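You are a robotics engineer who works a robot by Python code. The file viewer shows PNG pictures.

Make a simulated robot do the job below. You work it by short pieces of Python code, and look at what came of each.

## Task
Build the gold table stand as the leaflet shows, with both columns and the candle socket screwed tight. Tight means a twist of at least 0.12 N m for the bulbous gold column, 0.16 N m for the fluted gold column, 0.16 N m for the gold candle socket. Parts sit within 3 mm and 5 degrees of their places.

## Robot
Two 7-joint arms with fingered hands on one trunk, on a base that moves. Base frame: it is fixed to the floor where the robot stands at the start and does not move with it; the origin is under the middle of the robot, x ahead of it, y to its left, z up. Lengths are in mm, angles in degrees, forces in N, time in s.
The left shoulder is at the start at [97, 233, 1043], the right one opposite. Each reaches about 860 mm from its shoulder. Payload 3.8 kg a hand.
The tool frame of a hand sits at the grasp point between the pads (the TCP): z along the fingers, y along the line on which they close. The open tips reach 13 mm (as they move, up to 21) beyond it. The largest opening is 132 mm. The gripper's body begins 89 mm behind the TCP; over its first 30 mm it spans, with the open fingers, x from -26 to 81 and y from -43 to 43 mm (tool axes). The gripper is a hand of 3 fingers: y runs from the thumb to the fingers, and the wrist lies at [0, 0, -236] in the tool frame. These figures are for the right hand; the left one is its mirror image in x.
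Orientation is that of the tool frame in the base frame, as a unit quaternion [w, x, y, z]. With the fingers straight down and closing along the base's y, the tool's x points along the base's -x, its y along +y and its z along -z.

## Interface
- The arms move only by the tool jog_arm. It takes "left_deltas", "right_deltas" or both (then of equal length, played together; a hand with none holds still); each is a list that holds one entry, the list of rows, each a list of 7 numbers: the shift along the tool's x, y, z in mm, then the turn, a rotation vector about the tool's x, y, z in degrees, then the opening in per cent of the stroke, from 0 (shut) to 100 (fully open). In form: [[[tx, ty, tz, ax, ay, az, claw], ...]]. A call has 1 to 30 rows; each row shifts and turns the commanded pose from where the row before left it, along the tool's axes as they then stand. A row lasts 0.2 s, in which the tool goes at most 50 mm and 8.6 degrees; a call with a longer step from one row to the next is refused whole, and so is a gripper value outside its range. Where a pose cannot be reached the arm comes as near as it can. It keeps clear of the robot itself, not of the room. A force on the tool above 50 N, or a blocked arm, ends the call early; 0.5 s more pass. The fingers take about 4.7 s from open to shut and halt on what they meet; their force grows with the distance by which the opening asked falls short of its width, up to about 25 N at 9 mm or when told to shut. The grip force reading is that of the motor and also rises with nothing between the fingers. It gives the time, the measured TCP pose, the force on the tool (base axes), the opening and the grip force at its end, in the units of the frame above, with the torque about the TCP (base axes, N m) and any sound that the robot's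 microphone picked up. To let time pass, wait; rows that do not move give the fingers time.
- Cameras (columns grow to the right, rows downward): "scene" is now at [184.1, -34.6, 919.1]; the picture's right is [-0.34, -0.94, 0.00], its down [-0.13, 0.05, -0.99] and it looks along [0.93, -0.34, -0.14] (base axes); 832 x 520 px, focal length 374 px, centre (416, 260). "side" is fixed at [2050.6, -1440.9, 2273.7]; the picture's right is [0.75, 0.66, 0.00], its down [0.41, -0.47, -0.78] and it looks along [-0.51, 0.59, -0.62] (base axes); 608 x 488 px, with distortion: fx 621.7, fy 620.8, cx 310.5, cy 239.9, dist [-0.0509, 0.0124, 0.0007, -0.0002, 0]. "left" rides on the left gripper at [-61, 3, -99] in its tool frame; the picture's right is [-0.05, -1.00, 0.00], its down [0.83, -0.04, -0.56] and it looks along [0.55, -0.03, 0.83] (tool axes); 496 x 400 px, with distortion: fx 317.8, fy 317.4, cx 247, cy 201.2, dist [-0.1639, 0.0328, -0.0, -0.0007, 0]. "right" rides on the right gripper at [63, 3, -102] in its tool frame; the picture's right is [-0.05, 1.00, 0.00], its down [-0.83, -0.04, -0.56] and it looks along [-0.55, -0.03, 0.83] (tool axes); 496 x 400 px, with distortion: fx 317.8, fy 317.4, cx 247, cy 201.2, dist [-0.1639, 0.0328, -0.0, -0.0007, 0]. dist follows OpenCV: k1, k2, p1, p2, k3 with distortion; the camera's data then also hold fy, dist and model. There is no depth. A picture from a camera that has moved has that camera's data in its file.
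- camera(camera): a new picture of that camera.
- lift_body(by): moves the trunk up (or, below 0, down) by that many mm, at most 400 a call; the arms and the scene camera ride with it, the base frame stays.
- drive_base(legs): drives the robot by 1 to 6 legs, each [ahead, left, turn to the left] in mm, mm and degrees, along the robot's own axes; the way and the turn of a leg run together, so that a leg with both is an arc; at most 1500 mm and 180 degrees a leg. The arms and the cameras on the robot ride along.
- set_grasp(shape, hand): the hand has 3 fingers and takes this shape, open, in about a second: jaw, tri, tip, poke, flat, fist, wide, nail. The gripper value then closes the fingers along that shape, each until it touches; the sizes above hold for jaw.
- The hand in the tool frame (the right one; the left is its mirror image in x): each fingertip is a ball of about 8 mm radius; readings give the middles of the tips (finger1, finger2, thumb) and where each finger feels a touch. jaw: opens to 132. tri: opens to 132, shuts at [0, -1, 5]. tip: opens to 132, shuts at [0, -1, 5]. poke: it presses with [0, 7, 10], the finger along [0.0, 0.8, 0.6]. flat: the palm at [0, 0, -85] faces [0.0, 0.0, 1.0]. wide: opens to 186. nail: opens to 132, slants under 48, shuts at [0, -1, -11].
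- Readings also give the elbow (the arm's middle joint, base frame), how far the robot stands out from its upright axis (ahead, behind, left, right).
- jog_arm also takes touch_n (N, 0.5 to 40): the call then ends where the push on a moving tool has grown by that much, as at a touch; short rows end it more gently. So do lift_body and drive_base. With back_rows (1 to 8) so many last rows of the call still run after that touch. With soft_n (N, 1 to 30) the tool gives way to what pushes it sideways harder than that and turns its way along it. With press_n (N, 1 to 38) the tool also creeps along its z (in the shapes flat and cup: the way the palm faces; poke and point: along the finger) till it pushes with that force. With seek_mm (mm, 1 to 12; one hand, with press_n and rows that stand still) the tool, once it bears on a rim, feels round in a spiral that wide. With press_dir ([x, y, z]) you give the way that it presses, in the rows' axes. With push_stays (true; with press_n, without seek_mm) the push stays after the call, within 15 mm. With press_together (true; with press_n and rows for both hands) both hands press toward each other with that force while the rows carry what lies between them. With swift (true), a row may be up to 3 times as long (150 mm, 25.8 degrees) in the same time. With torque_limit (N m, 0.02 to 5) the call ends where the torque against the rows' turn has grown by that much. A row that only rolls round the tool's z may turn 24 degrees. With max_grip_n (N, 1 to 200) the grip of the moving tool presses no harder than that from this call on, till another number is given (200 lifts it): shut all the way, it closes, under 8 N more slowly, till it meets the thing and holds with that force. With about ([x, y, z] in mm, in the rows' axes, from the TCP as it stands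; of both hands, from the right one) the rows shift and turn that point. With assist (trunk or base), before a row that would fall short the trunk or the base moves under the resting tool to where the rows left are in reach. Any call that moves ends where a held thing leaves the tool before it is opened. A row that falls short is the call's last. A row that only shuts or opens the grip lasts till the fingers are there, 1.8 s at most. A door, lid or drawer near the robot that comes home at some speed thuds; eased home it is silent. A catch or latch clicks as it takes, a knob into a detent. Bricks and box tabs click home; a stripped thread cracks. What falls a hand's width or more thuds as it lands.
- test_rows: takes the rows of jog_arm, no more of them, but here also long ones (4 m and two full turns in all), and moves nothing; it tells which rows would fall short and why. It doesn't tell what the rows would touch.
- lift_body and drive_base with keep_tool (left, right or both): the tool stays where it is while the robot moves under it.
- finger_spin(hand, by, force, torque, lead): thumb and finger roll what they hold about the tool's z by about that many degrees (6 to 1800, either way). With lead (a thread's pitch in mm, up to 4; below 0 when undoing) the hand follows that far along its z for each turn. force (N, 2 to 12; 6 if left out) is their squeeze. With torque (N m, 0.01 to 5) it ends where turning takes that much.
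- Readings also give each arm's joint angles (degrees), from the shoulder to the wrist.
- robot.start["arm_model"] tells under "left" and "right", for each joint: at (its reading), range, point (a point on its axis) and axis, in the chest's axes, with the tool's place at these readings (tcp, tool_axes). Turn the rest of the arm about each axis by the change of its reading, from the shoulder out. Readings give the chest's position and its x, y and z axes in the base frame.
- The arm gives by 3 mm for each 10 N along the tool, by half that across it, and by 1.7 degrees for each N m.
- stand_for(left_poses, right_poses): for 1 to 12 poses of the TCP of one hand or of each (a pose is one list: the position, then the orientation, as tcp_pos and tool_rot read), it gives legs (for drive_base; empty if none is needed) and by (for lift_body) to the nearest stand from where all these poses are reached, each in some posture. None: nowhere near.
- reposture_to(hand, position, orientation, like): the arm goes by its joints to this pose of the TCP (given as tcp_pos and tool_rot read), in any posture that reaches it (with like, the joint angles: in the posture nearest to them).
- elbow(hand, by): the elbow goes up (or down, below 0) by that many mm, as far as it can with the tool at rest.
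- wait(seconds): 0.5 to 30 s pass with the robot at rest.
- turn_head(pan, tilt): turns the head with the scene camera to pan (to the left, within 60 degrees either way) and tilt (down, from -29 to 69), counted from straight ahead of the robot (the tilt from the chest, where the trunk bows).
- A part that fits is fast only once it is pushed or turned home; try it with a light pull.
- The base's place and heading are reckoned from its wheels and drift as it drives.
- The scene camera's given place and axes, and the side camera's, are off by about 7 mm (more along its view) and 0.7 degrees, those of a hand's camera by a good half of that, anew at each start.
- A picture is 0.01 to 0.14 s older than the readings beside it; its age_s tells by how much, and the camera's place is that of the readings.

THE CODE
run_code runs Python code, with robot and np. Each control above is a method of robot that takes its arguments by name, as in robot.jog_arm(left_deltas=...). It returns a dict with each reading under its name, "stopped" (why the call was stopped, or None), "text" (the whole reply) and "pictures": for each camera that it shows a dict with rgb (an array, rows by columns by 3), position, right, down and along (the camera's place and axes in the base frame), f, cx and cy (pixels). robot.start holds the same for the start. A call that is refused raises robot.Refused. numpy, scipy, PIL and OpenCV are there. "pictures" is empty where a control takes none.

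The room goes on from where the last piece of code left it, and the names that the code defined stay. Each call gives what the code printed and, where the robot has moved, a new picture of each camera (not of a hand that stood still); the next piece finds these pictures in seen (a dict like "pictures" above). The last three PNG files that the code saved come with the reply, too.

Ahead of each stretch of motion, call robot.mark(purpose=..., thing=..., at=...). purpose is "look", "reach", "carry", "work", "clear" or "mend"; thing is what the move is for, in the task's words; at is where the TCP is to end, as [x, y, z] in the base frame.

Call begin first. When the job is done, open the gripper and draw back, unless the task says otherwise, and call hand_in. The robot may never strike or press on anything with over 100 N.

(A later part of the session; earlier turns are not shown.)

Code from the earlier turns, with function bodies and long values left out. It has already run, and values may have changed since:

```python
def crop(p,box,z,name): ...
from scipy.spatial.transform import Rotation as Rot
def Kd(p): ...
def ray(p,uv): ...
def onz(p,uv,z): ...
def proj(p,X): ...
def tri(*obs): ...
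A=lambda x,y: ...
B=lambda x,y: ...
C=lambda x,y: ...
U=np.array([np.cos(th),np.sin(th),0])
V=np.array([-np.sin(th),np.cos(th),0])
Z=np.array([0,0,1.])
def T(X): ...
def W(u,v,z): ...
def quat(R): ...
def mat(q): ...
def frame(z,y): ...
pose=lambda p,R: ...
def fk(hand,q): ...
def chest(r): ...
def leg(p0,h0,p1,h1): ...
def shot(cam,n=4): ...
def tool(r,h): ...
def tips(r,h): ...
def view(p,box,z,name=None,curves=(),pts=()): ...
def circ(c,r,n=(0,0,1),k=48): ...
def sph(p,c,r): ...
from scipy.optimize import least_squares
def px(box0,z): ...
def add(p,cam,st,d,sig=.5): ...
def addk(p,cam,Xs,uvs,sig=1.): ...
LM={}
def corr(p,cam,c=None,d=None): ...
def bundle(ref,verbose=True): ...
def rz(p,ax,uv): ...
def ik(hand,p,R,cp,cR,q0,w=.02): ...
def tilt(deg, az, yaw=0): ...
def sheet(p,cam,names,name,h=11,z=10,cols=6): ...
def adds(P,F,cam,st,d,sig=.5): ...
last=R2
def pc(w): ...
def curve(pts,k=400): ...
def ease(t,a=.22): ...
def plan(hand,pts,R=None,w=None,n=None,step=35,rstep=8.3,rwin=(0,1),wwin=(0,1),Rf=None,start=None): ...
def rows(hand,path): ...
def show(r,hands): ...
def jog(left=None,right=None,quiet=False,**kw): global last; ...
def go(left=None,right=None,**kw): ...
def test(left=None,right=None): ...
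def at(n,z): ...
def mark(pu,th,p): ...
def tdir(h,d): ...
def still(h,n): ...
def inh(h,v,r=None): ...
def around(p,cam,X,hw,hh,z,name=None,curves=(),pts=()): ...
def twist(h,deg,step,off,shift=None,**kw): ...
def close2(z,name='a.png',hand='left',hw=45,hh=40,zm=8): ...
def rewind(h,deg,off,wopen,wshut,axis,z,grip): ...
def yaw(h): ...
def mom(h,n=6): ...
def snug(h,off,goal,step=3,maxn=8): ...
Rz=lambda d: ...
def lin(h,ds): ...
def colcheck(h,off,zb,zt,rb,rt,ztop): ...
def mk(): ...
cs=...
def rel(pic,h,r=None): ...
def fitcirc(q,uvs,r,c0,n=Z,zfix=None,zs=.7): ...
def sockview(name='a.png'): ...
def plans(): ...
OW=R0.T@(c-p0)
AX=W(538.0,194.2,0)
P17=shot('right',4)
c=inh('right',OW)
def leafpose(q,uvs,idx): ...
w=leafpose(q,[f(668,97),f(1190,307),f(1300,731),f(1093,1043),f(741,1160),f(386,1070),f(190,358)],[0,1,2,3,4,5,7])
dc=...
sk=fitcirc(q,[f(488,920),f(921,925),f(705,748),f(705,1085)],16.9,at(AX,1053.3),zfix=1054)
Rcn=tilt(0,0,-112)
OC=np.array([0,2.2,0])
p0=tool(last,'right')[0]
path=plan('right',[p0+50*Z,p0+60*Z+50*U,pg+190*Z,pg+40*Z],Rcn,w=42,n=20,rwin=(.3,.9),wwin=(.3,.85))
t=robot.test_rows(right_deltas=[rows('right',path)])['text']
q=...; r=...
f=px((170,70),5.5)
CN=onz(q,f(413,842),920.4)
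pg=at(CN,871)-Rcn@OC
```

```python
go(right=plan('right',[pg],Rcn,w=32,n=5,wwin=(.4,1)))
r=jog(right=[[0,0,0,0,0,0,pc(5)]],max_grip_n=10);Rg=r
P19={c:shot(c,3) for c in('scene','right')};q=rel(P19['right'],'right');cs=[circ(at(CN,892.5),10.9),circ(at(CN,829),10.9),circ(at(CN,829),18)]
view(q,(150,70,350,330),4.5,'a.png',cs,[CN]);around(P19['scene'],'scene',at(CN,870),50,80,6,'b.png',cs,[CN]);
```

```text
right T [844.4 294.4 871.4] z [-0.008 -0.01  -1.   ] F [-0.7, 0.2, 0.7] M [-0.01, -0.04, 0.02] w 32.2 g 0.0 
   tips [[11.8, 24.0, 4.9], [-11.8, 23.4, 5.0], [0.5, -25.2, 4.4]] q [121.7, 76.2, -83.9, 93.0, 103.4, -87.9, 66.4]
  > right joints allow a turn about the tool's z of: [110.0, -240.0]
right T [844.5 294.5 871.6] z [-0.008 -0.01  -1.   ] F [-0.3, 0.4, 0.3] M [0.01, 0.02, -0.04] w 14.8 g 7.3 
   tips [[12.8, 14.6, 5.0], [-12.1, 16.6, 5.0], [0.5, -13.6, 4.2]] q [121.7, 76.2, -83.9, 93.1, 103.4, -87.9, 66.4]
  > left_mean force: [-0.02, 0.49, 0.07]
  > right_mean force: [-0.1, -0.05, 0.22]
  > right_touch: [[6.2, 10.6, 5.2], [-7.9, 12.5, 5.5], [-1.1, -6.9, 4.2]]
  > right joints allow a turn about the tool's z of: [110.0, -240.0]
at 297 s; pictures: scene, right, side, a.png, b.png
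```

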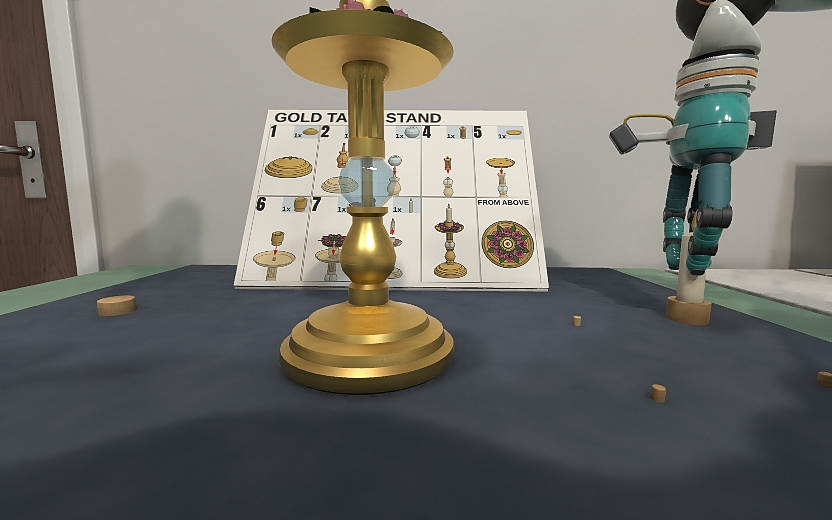

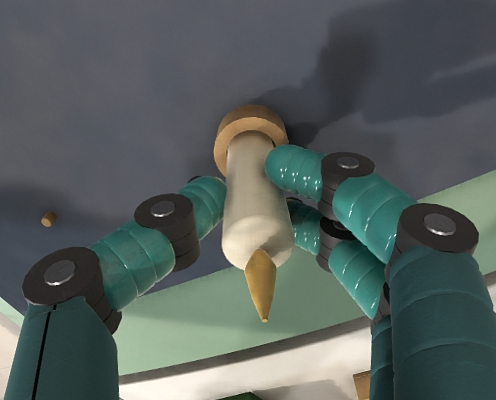

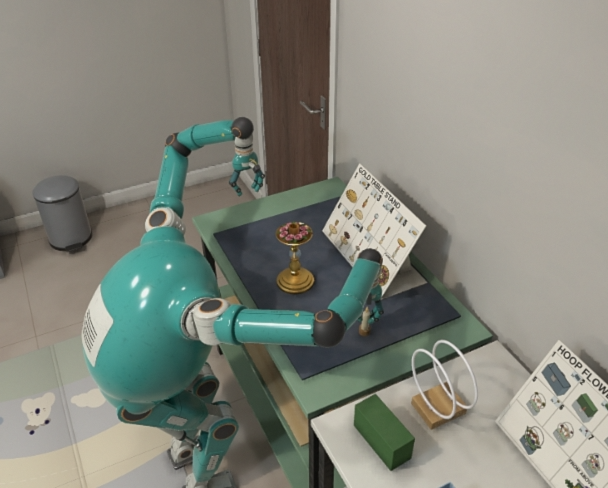

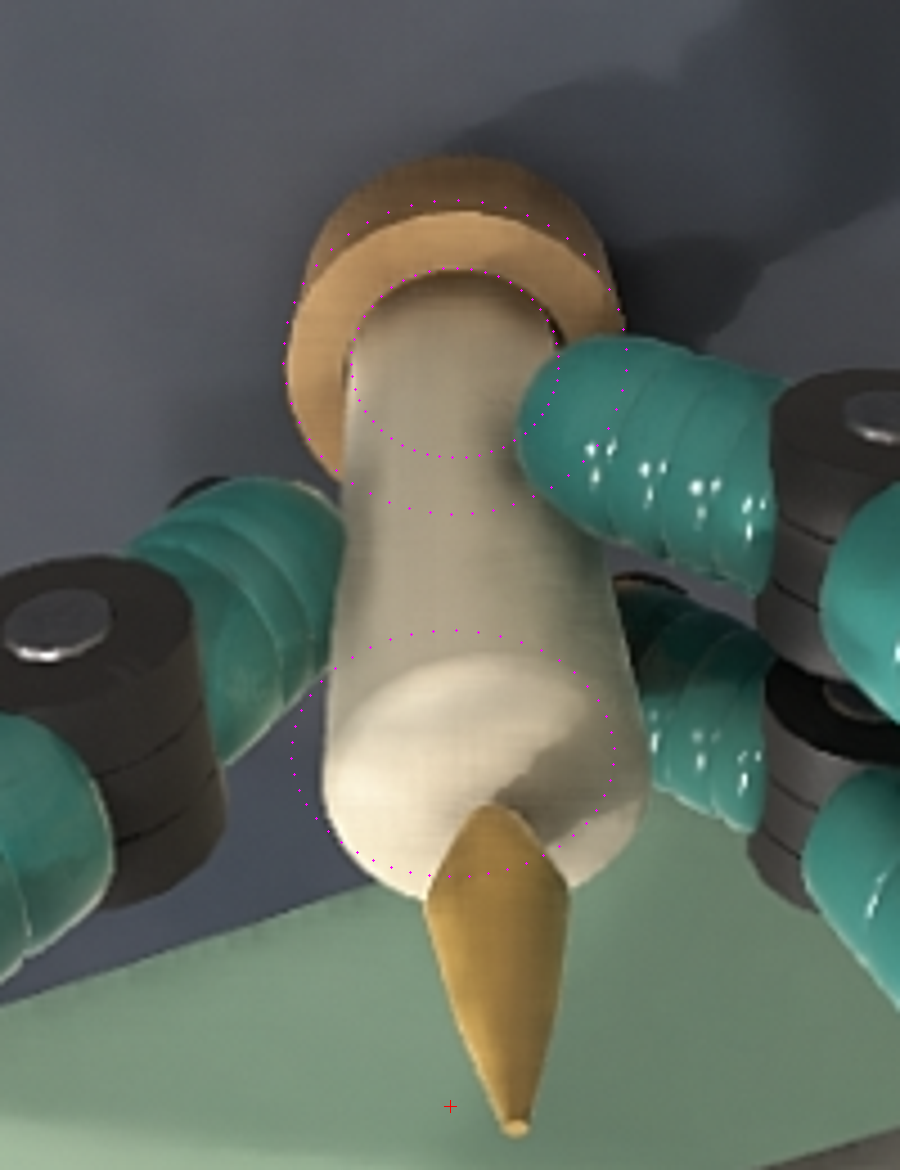

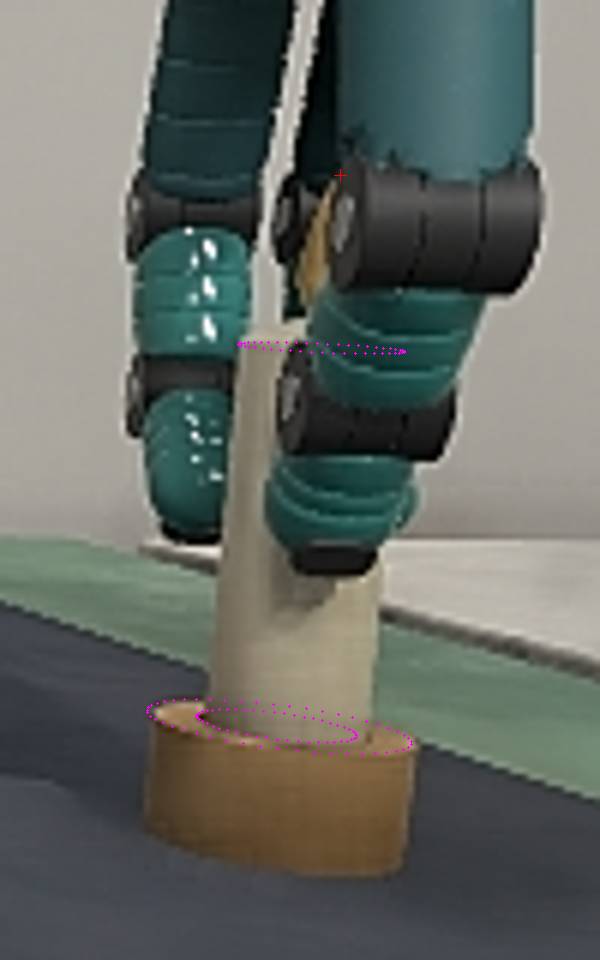

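```python
mark('carry','candle',at(AX,1097))
p0,R0=tool(last,'right')
r=go(right=plan('right',[p0+45*Z],R0,n=6))
P20={c:shot(c,4) for c in('scene','right')};q=rel(P20['right'],'right');qs=corr(P20['scene'],'scene');p,R=tool(last,'right')
c0=CN+(p-p0);cs=[circ(at(c0,892.5+45),10.9),circ(at(c0,808.3+45),10.9)]
view(q,(150,70,350,330),4.5,'a.png',cs,[c0]);_,fs=around(P20['scene'],'scene',at(CN,900),50,80,6,'b.png',cs,[c0]);
```

```text
right T [842.6 293.1 916.1] z [-0.008 -0.006 -1.   ] F [-0.2, 0.4, 0.2] M [0.02, 0.0, 0.01] w 13.0 g 10.9 
   tips [[12.8, 14.6, 5.0], [-12.1, 15.9, 4.8], [0.5, -13.6, 4.2]] q [126.6, 76.5, -83.2, 91.0, 106.0, -92.9, 65.7]
  > right_touch: [[8.3, 11.8, 4.8], [-7.9, 12.2, 5.3], [-1.3, -8.2, 3.5]]
  > right joints allow a turn about the tool's z of: [110.0, -240.0]
at 298 s; pictures: scene, right, side, a.png, b.png
```

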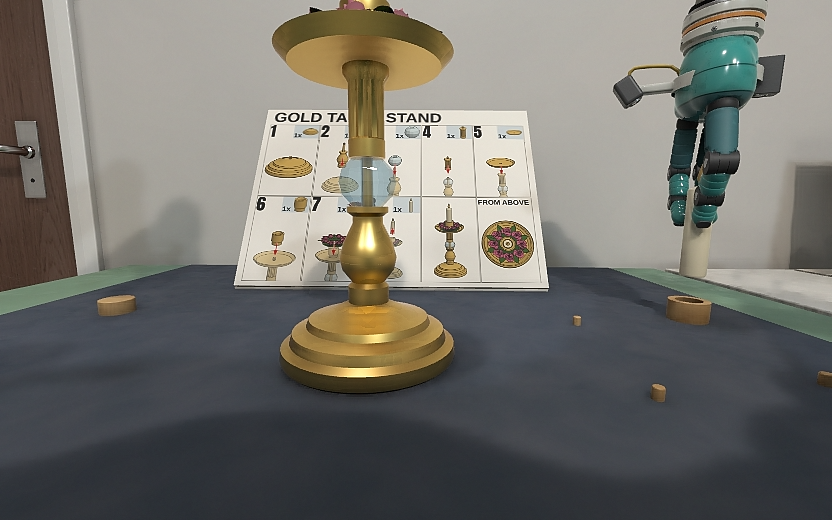

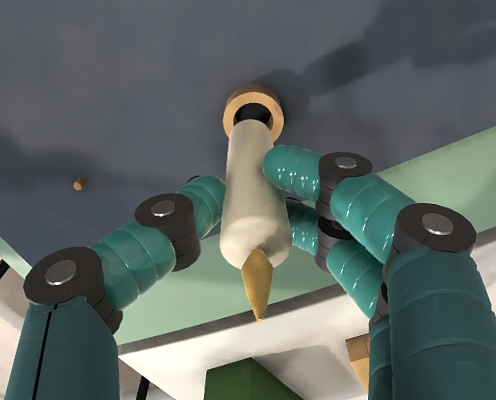

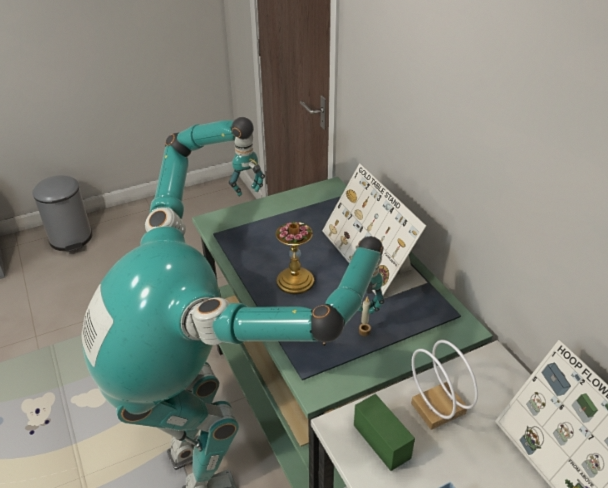

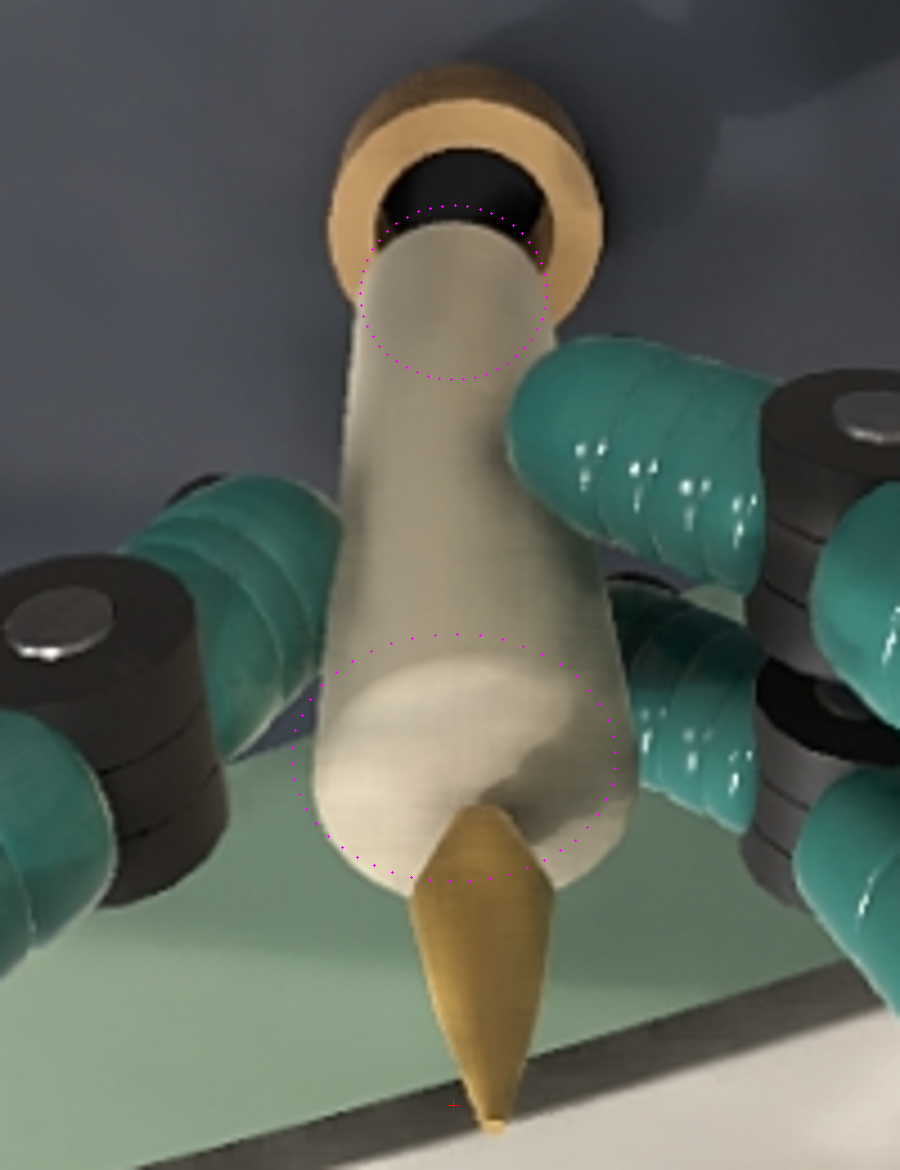

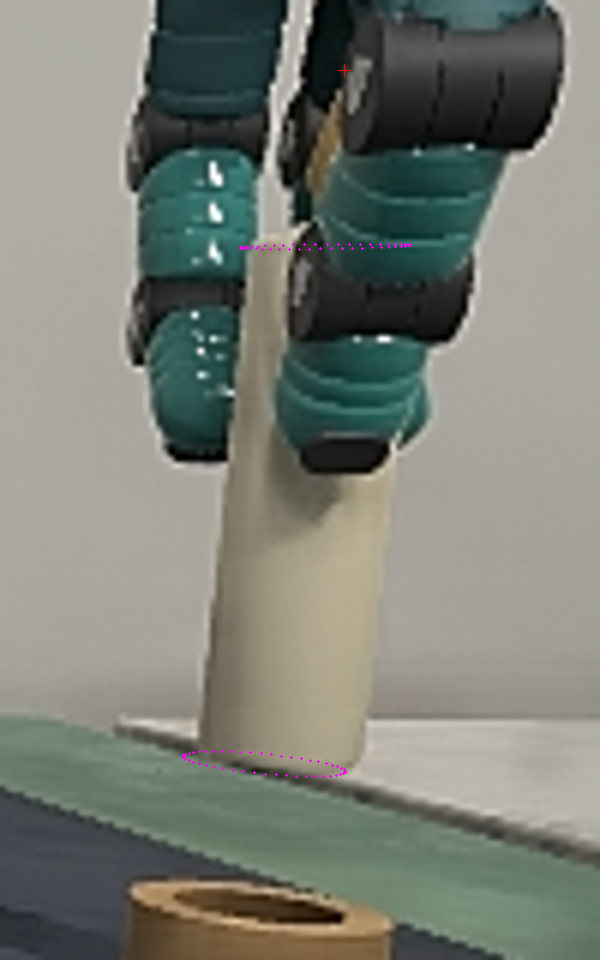

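```python
bC=R.T@(at(c0,853.3)-p)+[-1.6,0,0];tC=R.T@(at(c0,937.5)-p)+[-1.4,1.5,0];print(bC,tC)
n=R@(tC-bC);n/=np.linalg.norm(n);Rcp=Rot.from_rotvec(np.cross(n,Z)).as_matrix()@R
AXr=W(536.3,195.4,0);pp=at(AXr,1054.5+8)-Rcp@bC
path=plan('right',[p+120*Z,p+260*Z-50*U-20*V,pp+35*Z+20*U,pp],Rcp,n=20);print([T(x).tolist() for x,_,_ in path[::2]])
t=robot.test_rows(right_deltas=[rows('right',path)])['text'];print(t)
if t.startswith('every'):
    r=go(right=path)
    P21=shot('right',4);q=rel(P21,'right');b=inh('right',bC);print(T(b))
    view(q,(130,10,370,230),5.5,'a.png',[circ(b,10.9),circ(at(b,1054.5),12.4),circ(at(b,1054.5),16.9),circ(at(b,1024.5),60,k=120)])
```

```text
[-1.71184887  2.30707516 62.7827449 ] [ -1.081599     3.08371021 -21.41304851]
[[842.6, 293.1, 919.9], [842.0, 292.9, 950.5], [837.9, 291.2, 1010.2], [826.5, 286.7, 1076.4], [799.3, 276.3, 1136.1], [742.7, 256.6, 1164.7], [679.1, 235.1, 1168.5], [615.4, 214.3, 1161.8], [560.1, 198.1, 1146.4], [536.1, 193.3, 1128.5]]
every row is in reach
right fingertips at the last pose, as now bent (base frame): [[966.0, -270.0, 1120.0], [984.0, -286.0, 1120.0], [954.0, -299.0, 1121.0]]
right T [ 536.5  190.9 1124.7] z [-0.    0.01 -1.  ] F [-0.4, -0.1, -0.3] M [0.01, 0.0, 0.04] w 13.4 g 10.0 
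   tips [[12.2, 14.5, 5.0], [-12.1, 15.9, 4.8], [0.5, -13.6, 4.2]] q [160.3, 35.5, -86.1, 66.6, 128.1, -104.9, 92.0]
  > right_touch: [[7.4, 10.2, 5.4], [-7.9, 12.6, 5.5], [0.4, -7.6, 3.9]]
  > right joints allow a turn about the tool's z of: [80.0, -270.0]
[ 539.   193.1 1061.9]
at 303 s; pictures: scene, right, side, a.png
```

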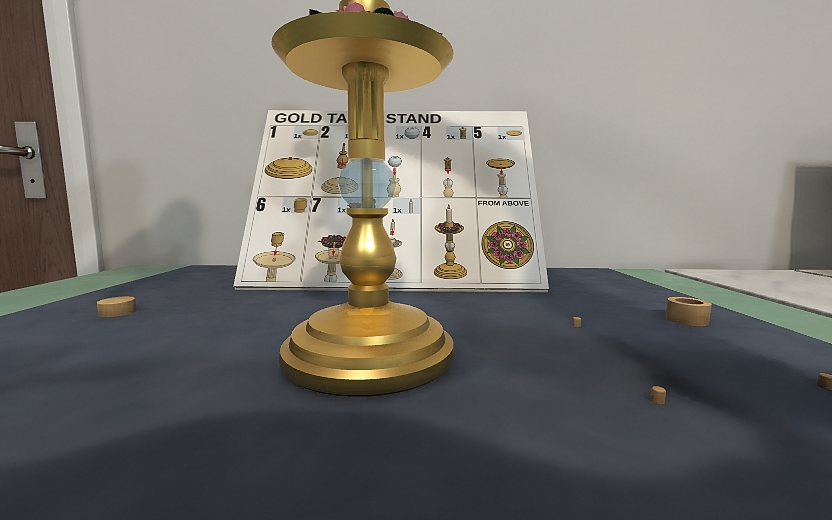

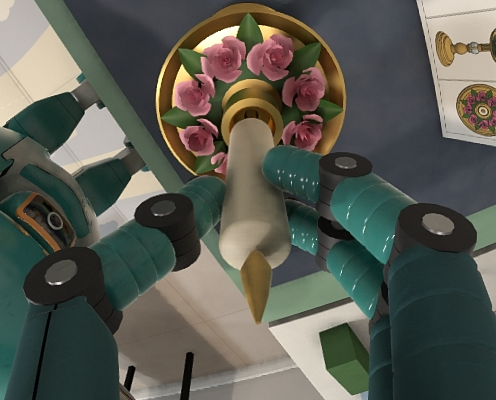

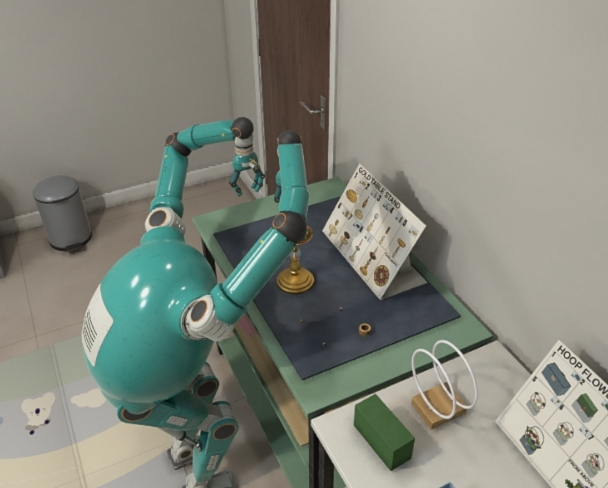

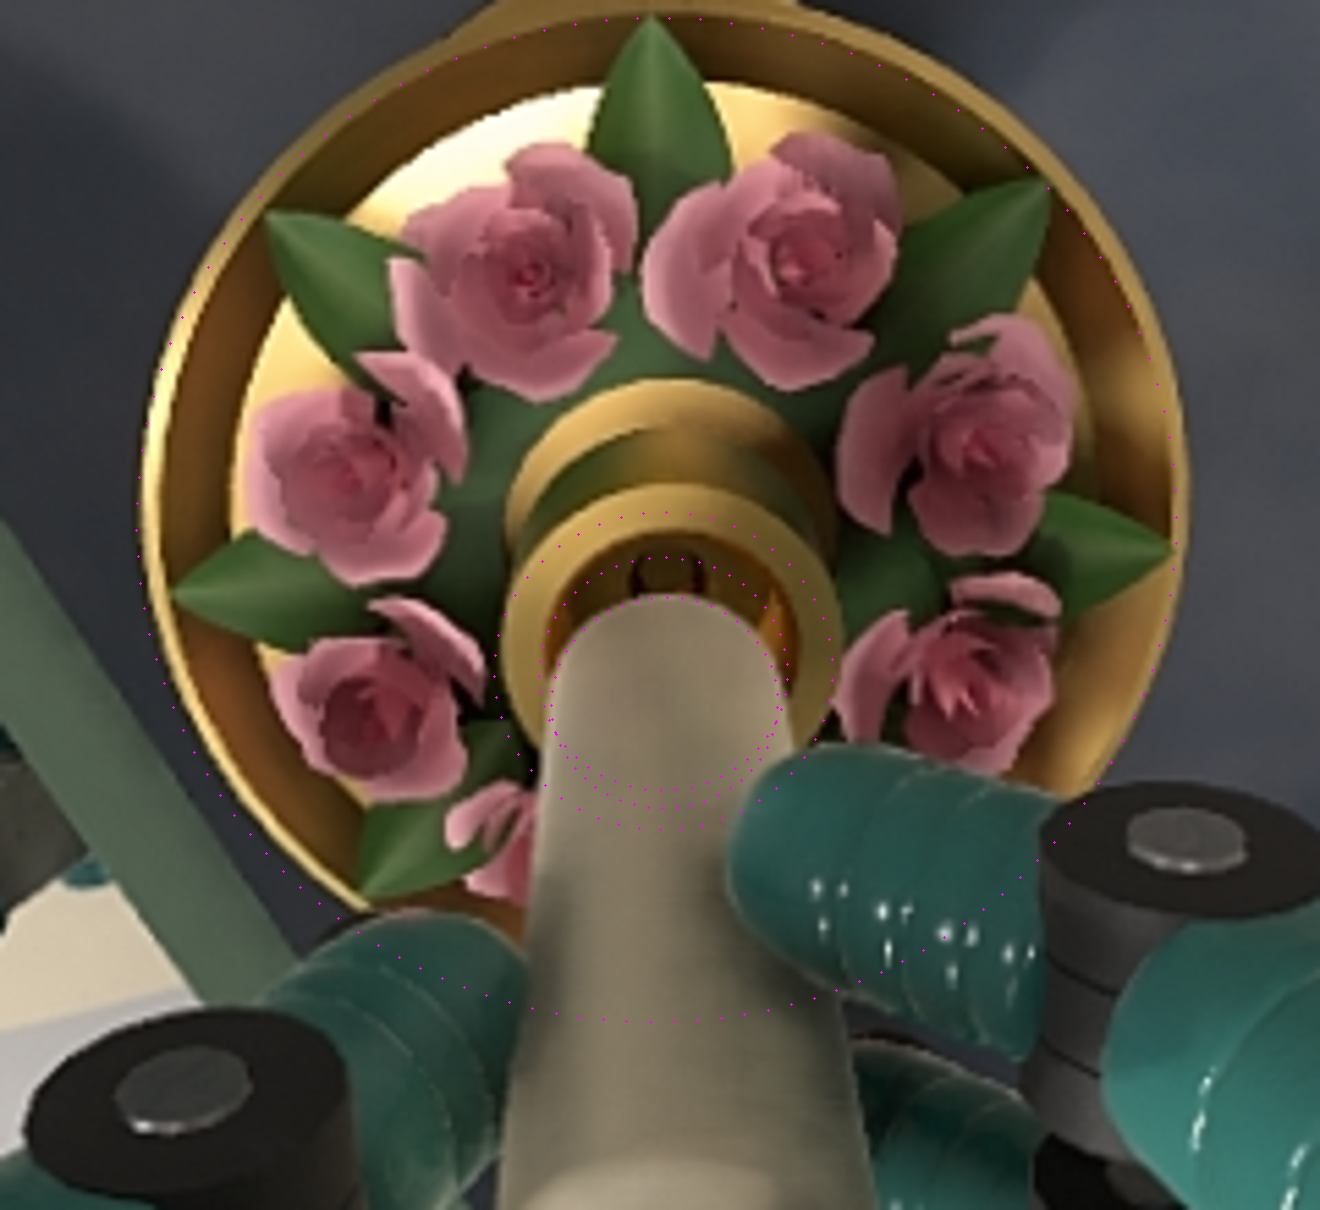

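```python
f=px((130,10),5.5)
sk=fitcirc(q,[f(501,650),f(843,640),f(670,484),f(545,540),f(795,532),f(538,750),f(820,732)],16.9,at(b,1054.5),zfix=1054.5,zs=.4)
cb=fitcirc(q,[f(667,593),f(575,635),f(760,635),f(550,690),f(784,690)],10.9,b,zfix=b[2],zs=.3)
d=at(sk,0)-at(cb,0);print(T(sk),T(cb),d.round(1))
r=jog(right=lin('right',[d*.6-1*Z,d*.4-2.5*Z,-3*Z,-4*Z,-4*Z,-4*Z,-4*Z,-2.5*Z,-1.5*Z,-1*Z,-1*Z,-1*Z,-1*Z]),touch_n=2.5)
P22=shot('right',4);q=rel(P22,'right');b=inh('right',bC);print(T(b))
view(q,(130,10,370,330),4,'a.png',[circ(at(b,1054.5),12.4),circ(at(b,1054.5),16.9),circ(at(b,1024.5),60,k=120),circ(inh('right',tC),10.9)]);
```

```text
[ 536.8  195.  1055.1] [ 538.5  193.5 1062.1] [-0.9  2.   0. ]
right T [ 534.8  193.9 1094.8] z [-0.    0.01 -1.  ] F [-0.4, -1.2, -1.1] M [0.0, 0.01, 0.0] w 13.5 g 10.3 
   tips [[12.2, 14.5, 5.0], [-12.1, 15.9, 4.8], [0.5, -13.6, 4.2]] q [157.7, 36.9, -86.1, 72.1, 126.7, -101.1, 94.2]
  > right_touch: [[6.8, 9.5, 5.5], [-8.1, 11.0, 4.7], [-0.7, -8.9, 3.1]]
  > right joints allow a turn about the tool's z of: [80.0, -270.0]
[ 537.2  196.  1032. ]
at 305 s; pictures: scene, right, side, a.png
```

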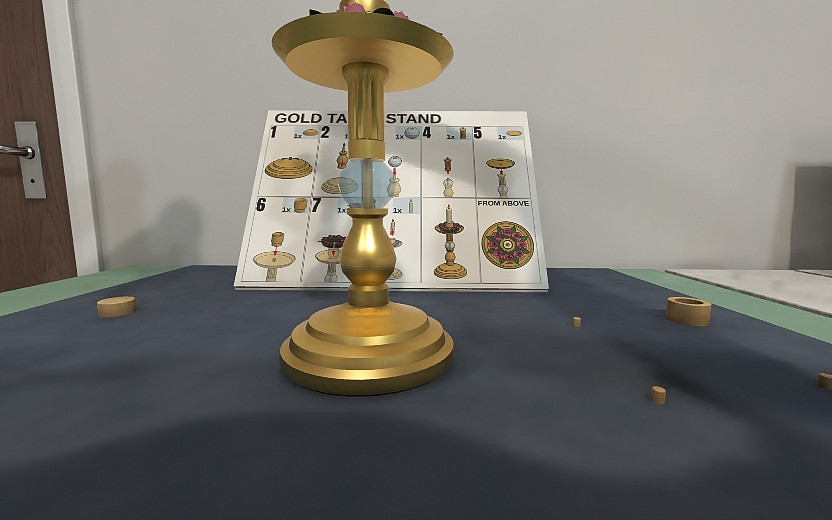

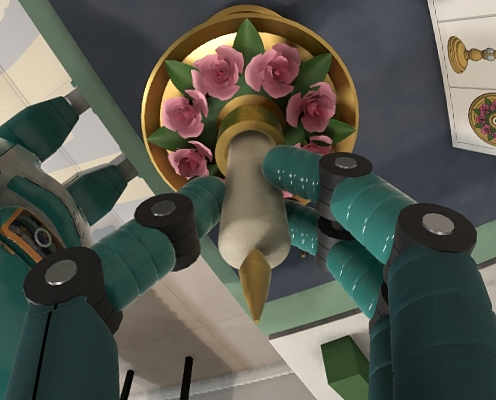

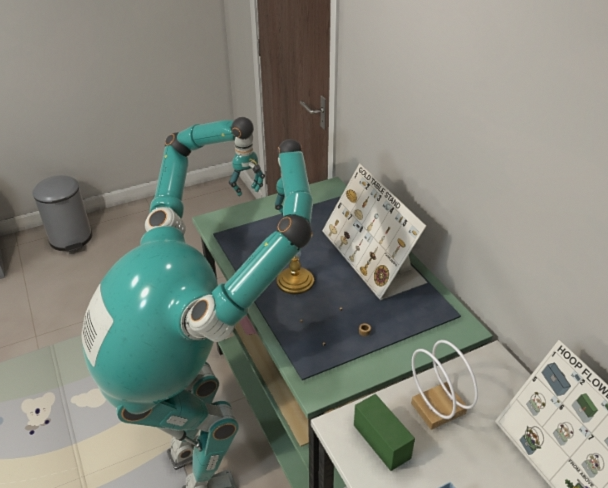

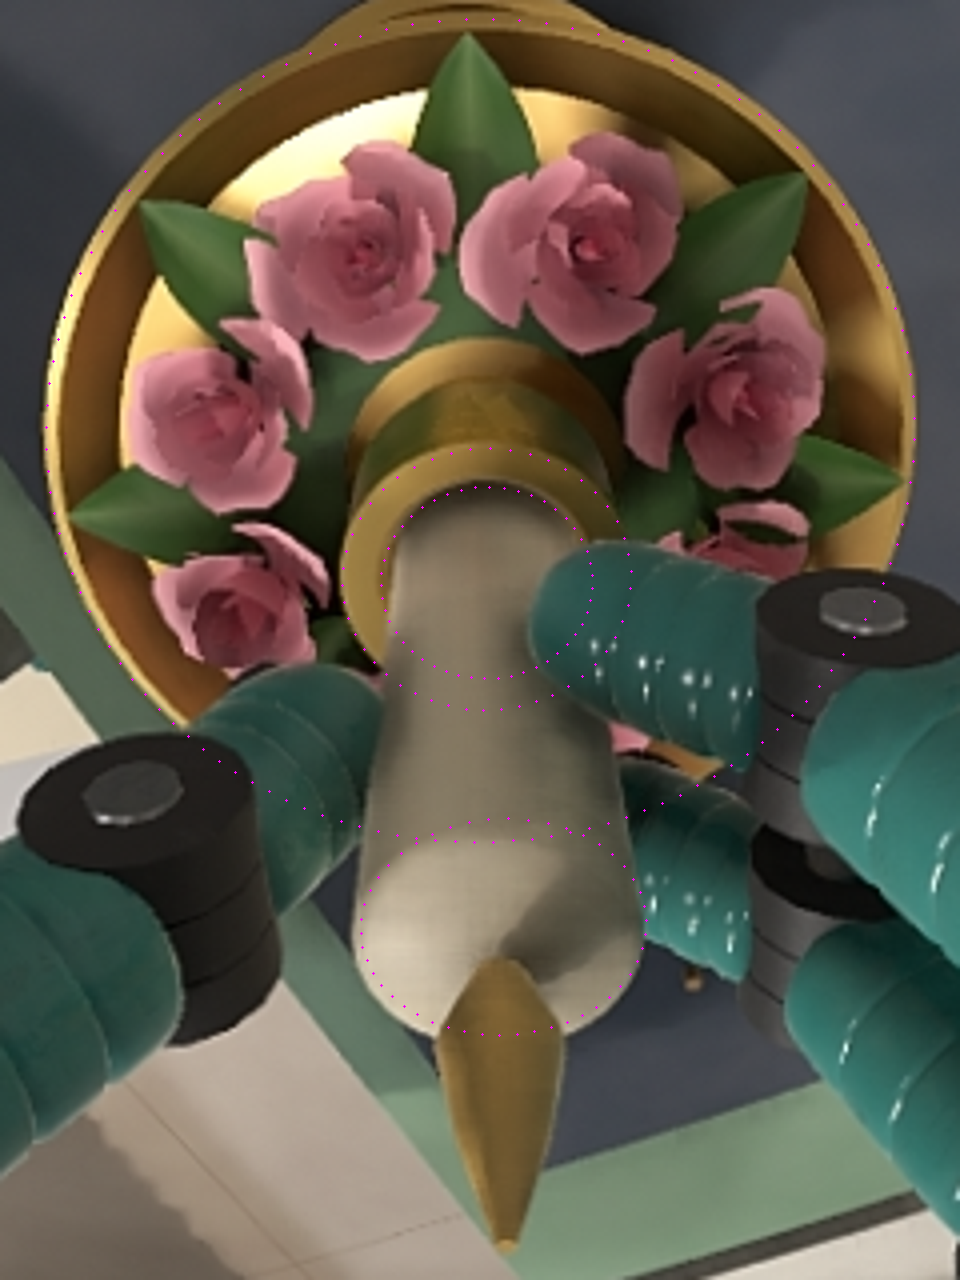

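```python
r=jog(right=lin('right',[-1*Z]*7),touch_n=2.5);print(T(inh('right',bC)))
```

```text
right T [ 534.8  193.2 1093.7] z [-0.    0.01 -1.  ] F [-0.1, -0.9, 1.0] M [-0.02, -0.03, 0.02] w 13.7 g 10.1 
   tips [[12.2, 14.5, 5.0], [-12.1, 15.9, 4.8], [0.5, -13.6, 4.2]] q [157.5, 37.0, -86.1, 72.4, 126.5, -100.9, 94.3]
  > right_touch: [[6.4, 10.2, 5.5], [-7.9, 10.4, 4.9], [-0.7, -8.2, 3.9]]
  > right joints allow a turn about the tool's z of: [80.0, -270.0]
  > stopped in row 4 (right hand): the force on the tool changed by as much as was asked; the commanded pose now lies on the row's line, as far along as the tool got
[ 537.3  195.3 1030.9]
at 307 s; pictures: scene, side
```

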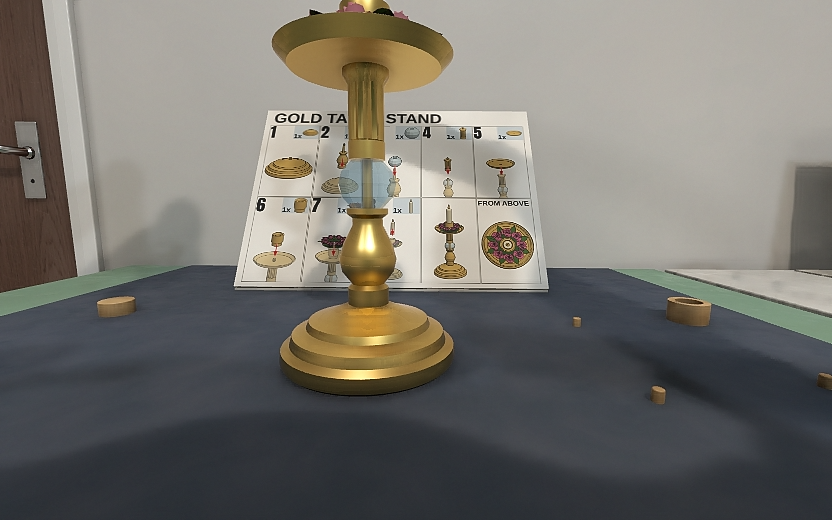

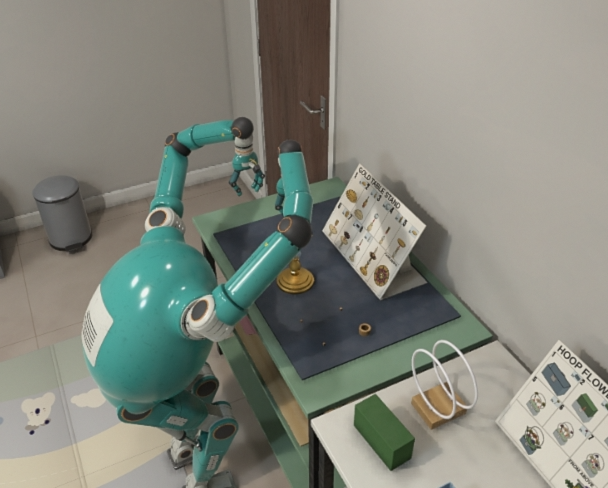

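```python
p0,R0=tool(last,'right');pe=W(770,110,1110)
def mk():
    p0,R0=tool(last,'right');return plan('right',[p0+25*Z-25*R0[:,0],p0+30*Z-120*R0[:,0],pe],w=90,n=11,wwin=(0,.8))
t=robot.test_rows(right_deltas=[rows('right',mk())])['text'];print(t)
if t.startswith('every'):
    mark('clear','candle',pe)
    jog(right=[[0,0,0,0,0,0,pc(44)]])
    P23=shot('right',4);R23=last
    go(right=mk())
    mark('look','gold table stand',pe)
    last=robot.turn_head(pan=0,tilt=-9)
    P24={c:shot(c,5) for c in('scene','side')}
    cs=[circ(at(AX,1013.3),52,k=100),circ(at(AX,1053),16.9),circ(at(AX,1113.5),10.9),circ(at(AX,920.3),14.7),circ(at(AX,819.8),64.2,k=120)]
    around(P24['scene'],'scene',at(AX,1070),105,125,4.5,'a.png',cs,[at(AX,1141.5)])
    around(P24['side'],'side',at(AX,980),50,55,9,'b.png',[],[at(AX,1141.5),at(AX,1054),at(AX,820)])
    view(rel(P23,'right',R23),(130,10,370,340),4,'c.png',[circ(at(AXr,1054.5),16.9),circ(at(AXr,1115),10.9)],[at(AXr,1143)])
```

```text
every row is in reach
right fingertips at the last pose, as now bent (base frame): [[1150.0, -435.0, 1104.0], [1168.0, -450.0, 1104.0], [1139.0, -463.0, 1104.0]]
right T [ 534.8  193.3 1093.3] z [-0.    0.01 -1.  ] F [0.1, -0.3, 0.3] M [0.02, 0.03, -0.03] w 43.5 g 0.0 
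   tips [[11.5, 30.1, 4.4], [-11.2, 30.0, 5.6], [0.2, -30.8, 4.1]] q [157.5, 37.0, -86.1, 72.4, 126.5, -100.9, 94.4]
  > left_mean force: [-0.13, -0.34, 0.19]
  > right_mean force: [-0.24, 0.23, 0.29]
  > right joints allow a turn about the tool's z of: [80.0, -270.0]
right T [ 769.8  111.5 1109. ] z [-0.004  0.012 -1.   ] F [-0.1, -0.3, -0.1] M [0.01, -0.04, -0.02] w 86.7 g 0.0 
   tips [[11.3, 52.9, 5.3], [-12.7, 53.0, 4.6], [0.2, -53.9, 3.9]] q [159.0, 79.8, -81.1, 109.4, 132.2, -108.6, 93.5]
  > right joints allow a turn about the tool's z of: [80.0, -270.0]
at 312 s; pictures: scene, right, side, a.png, b.png, c.png
```

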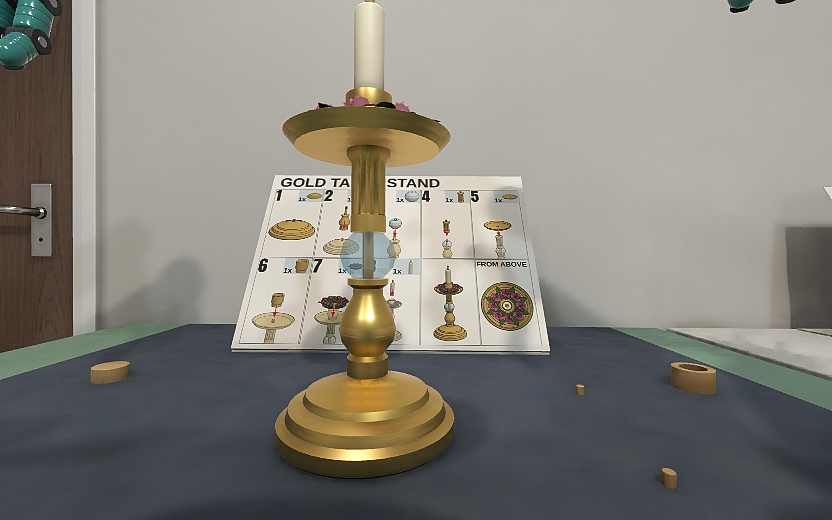

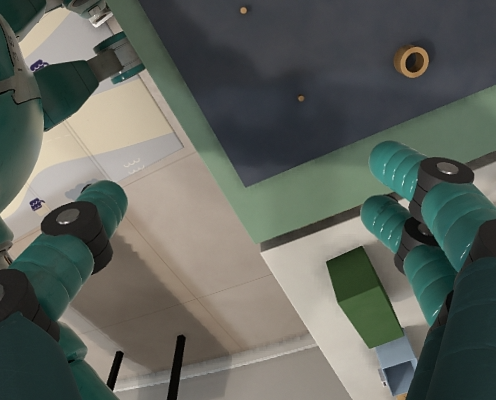

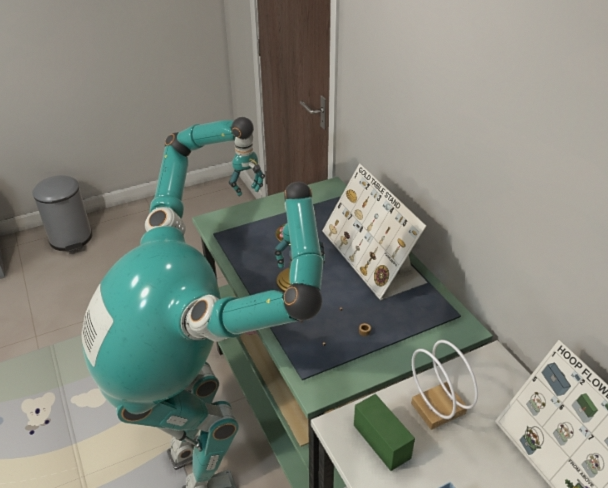

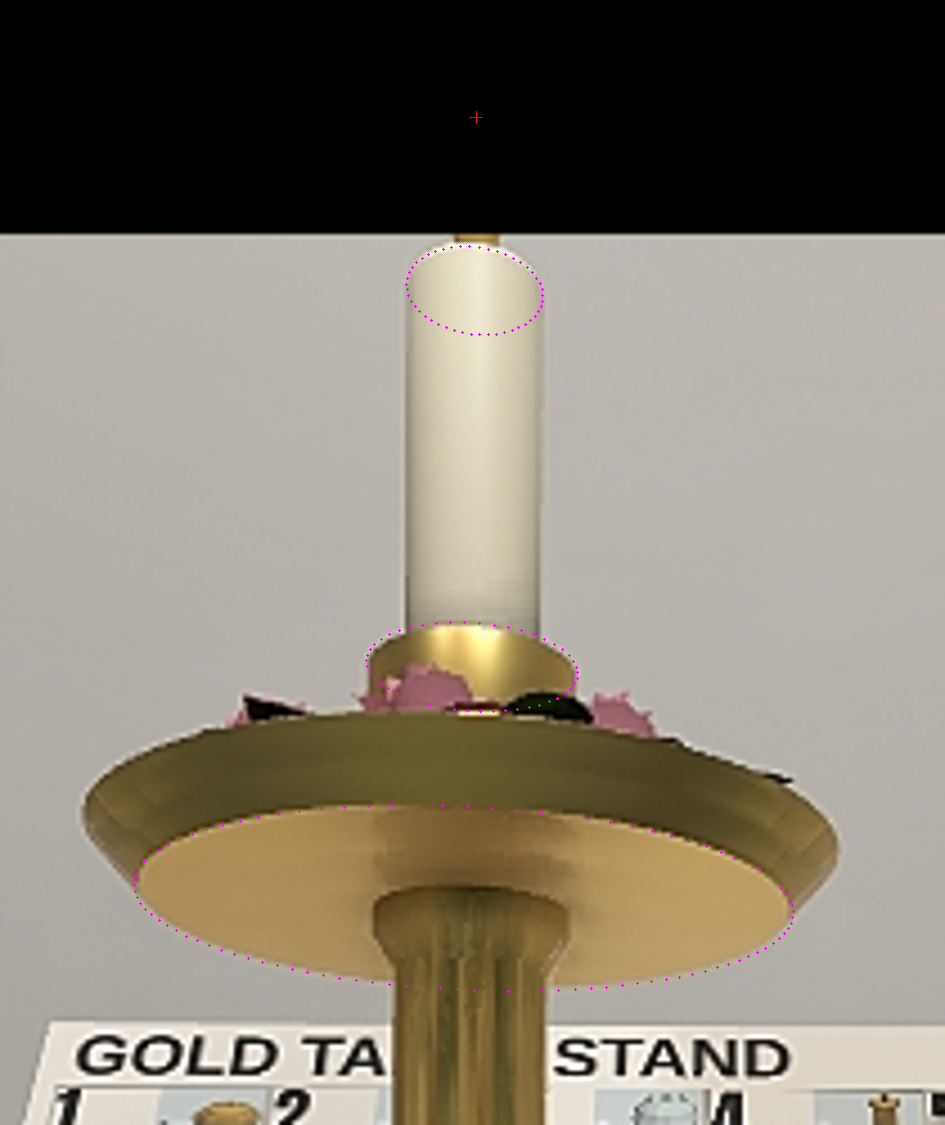

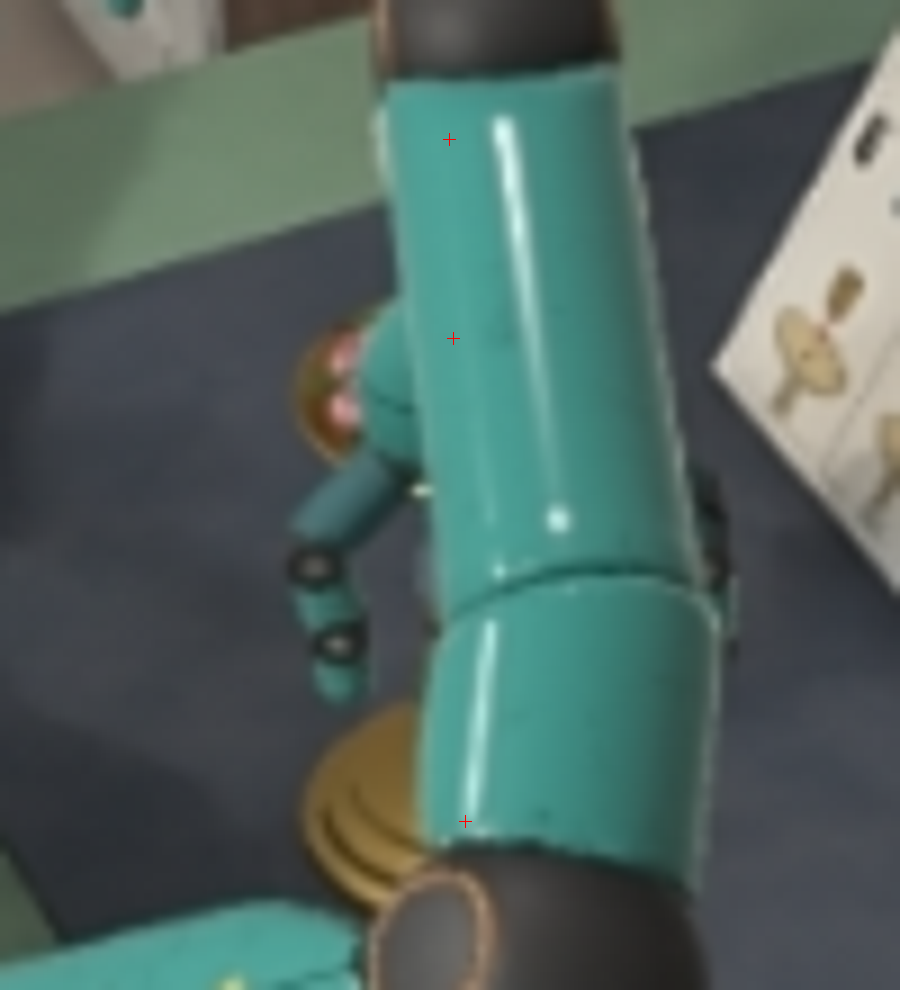

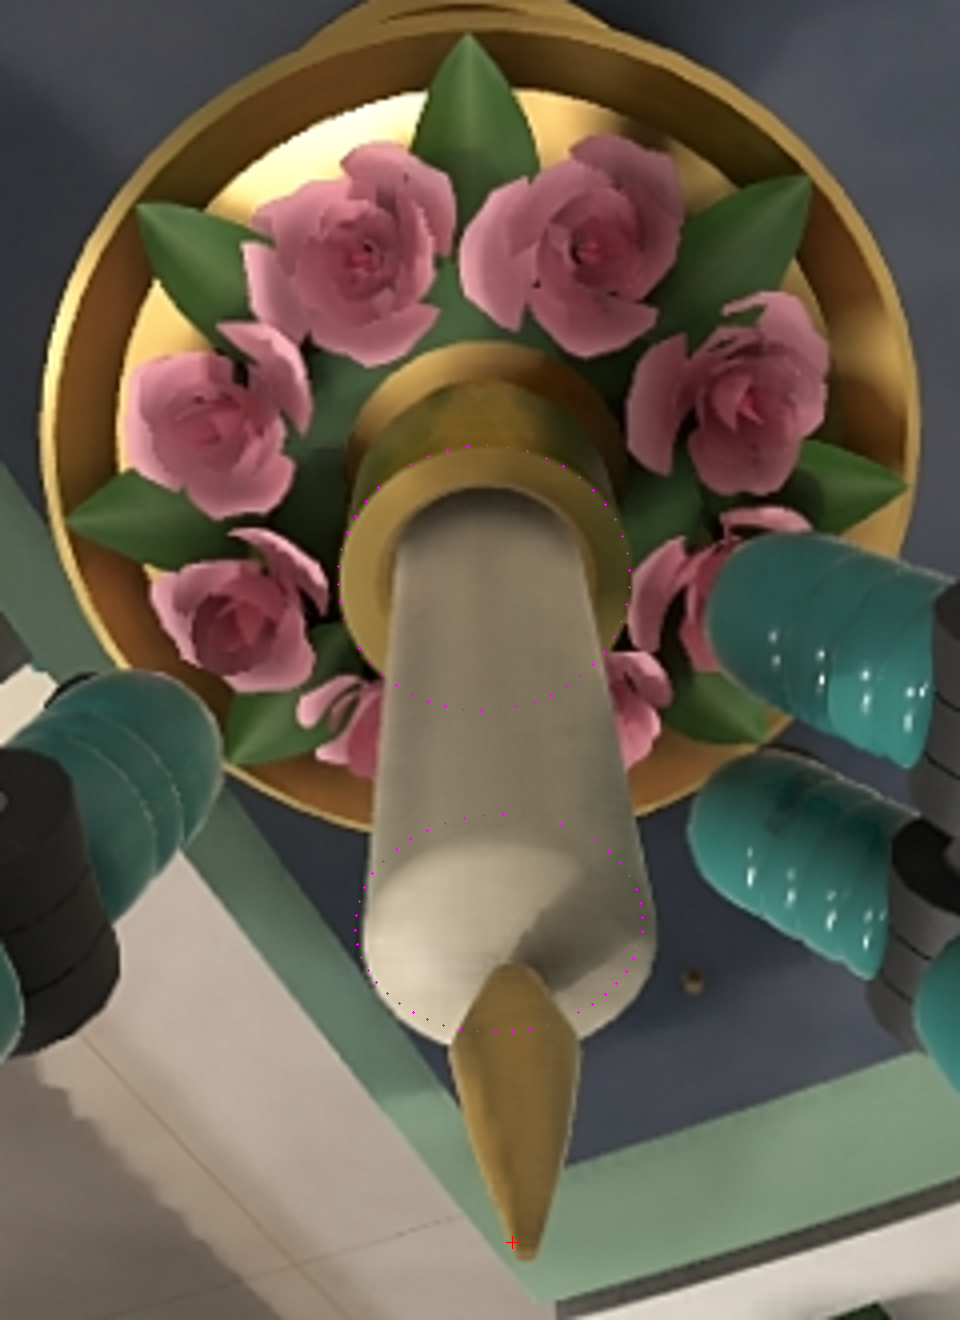

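Request:
hand_in()

```text
Handed in.
```

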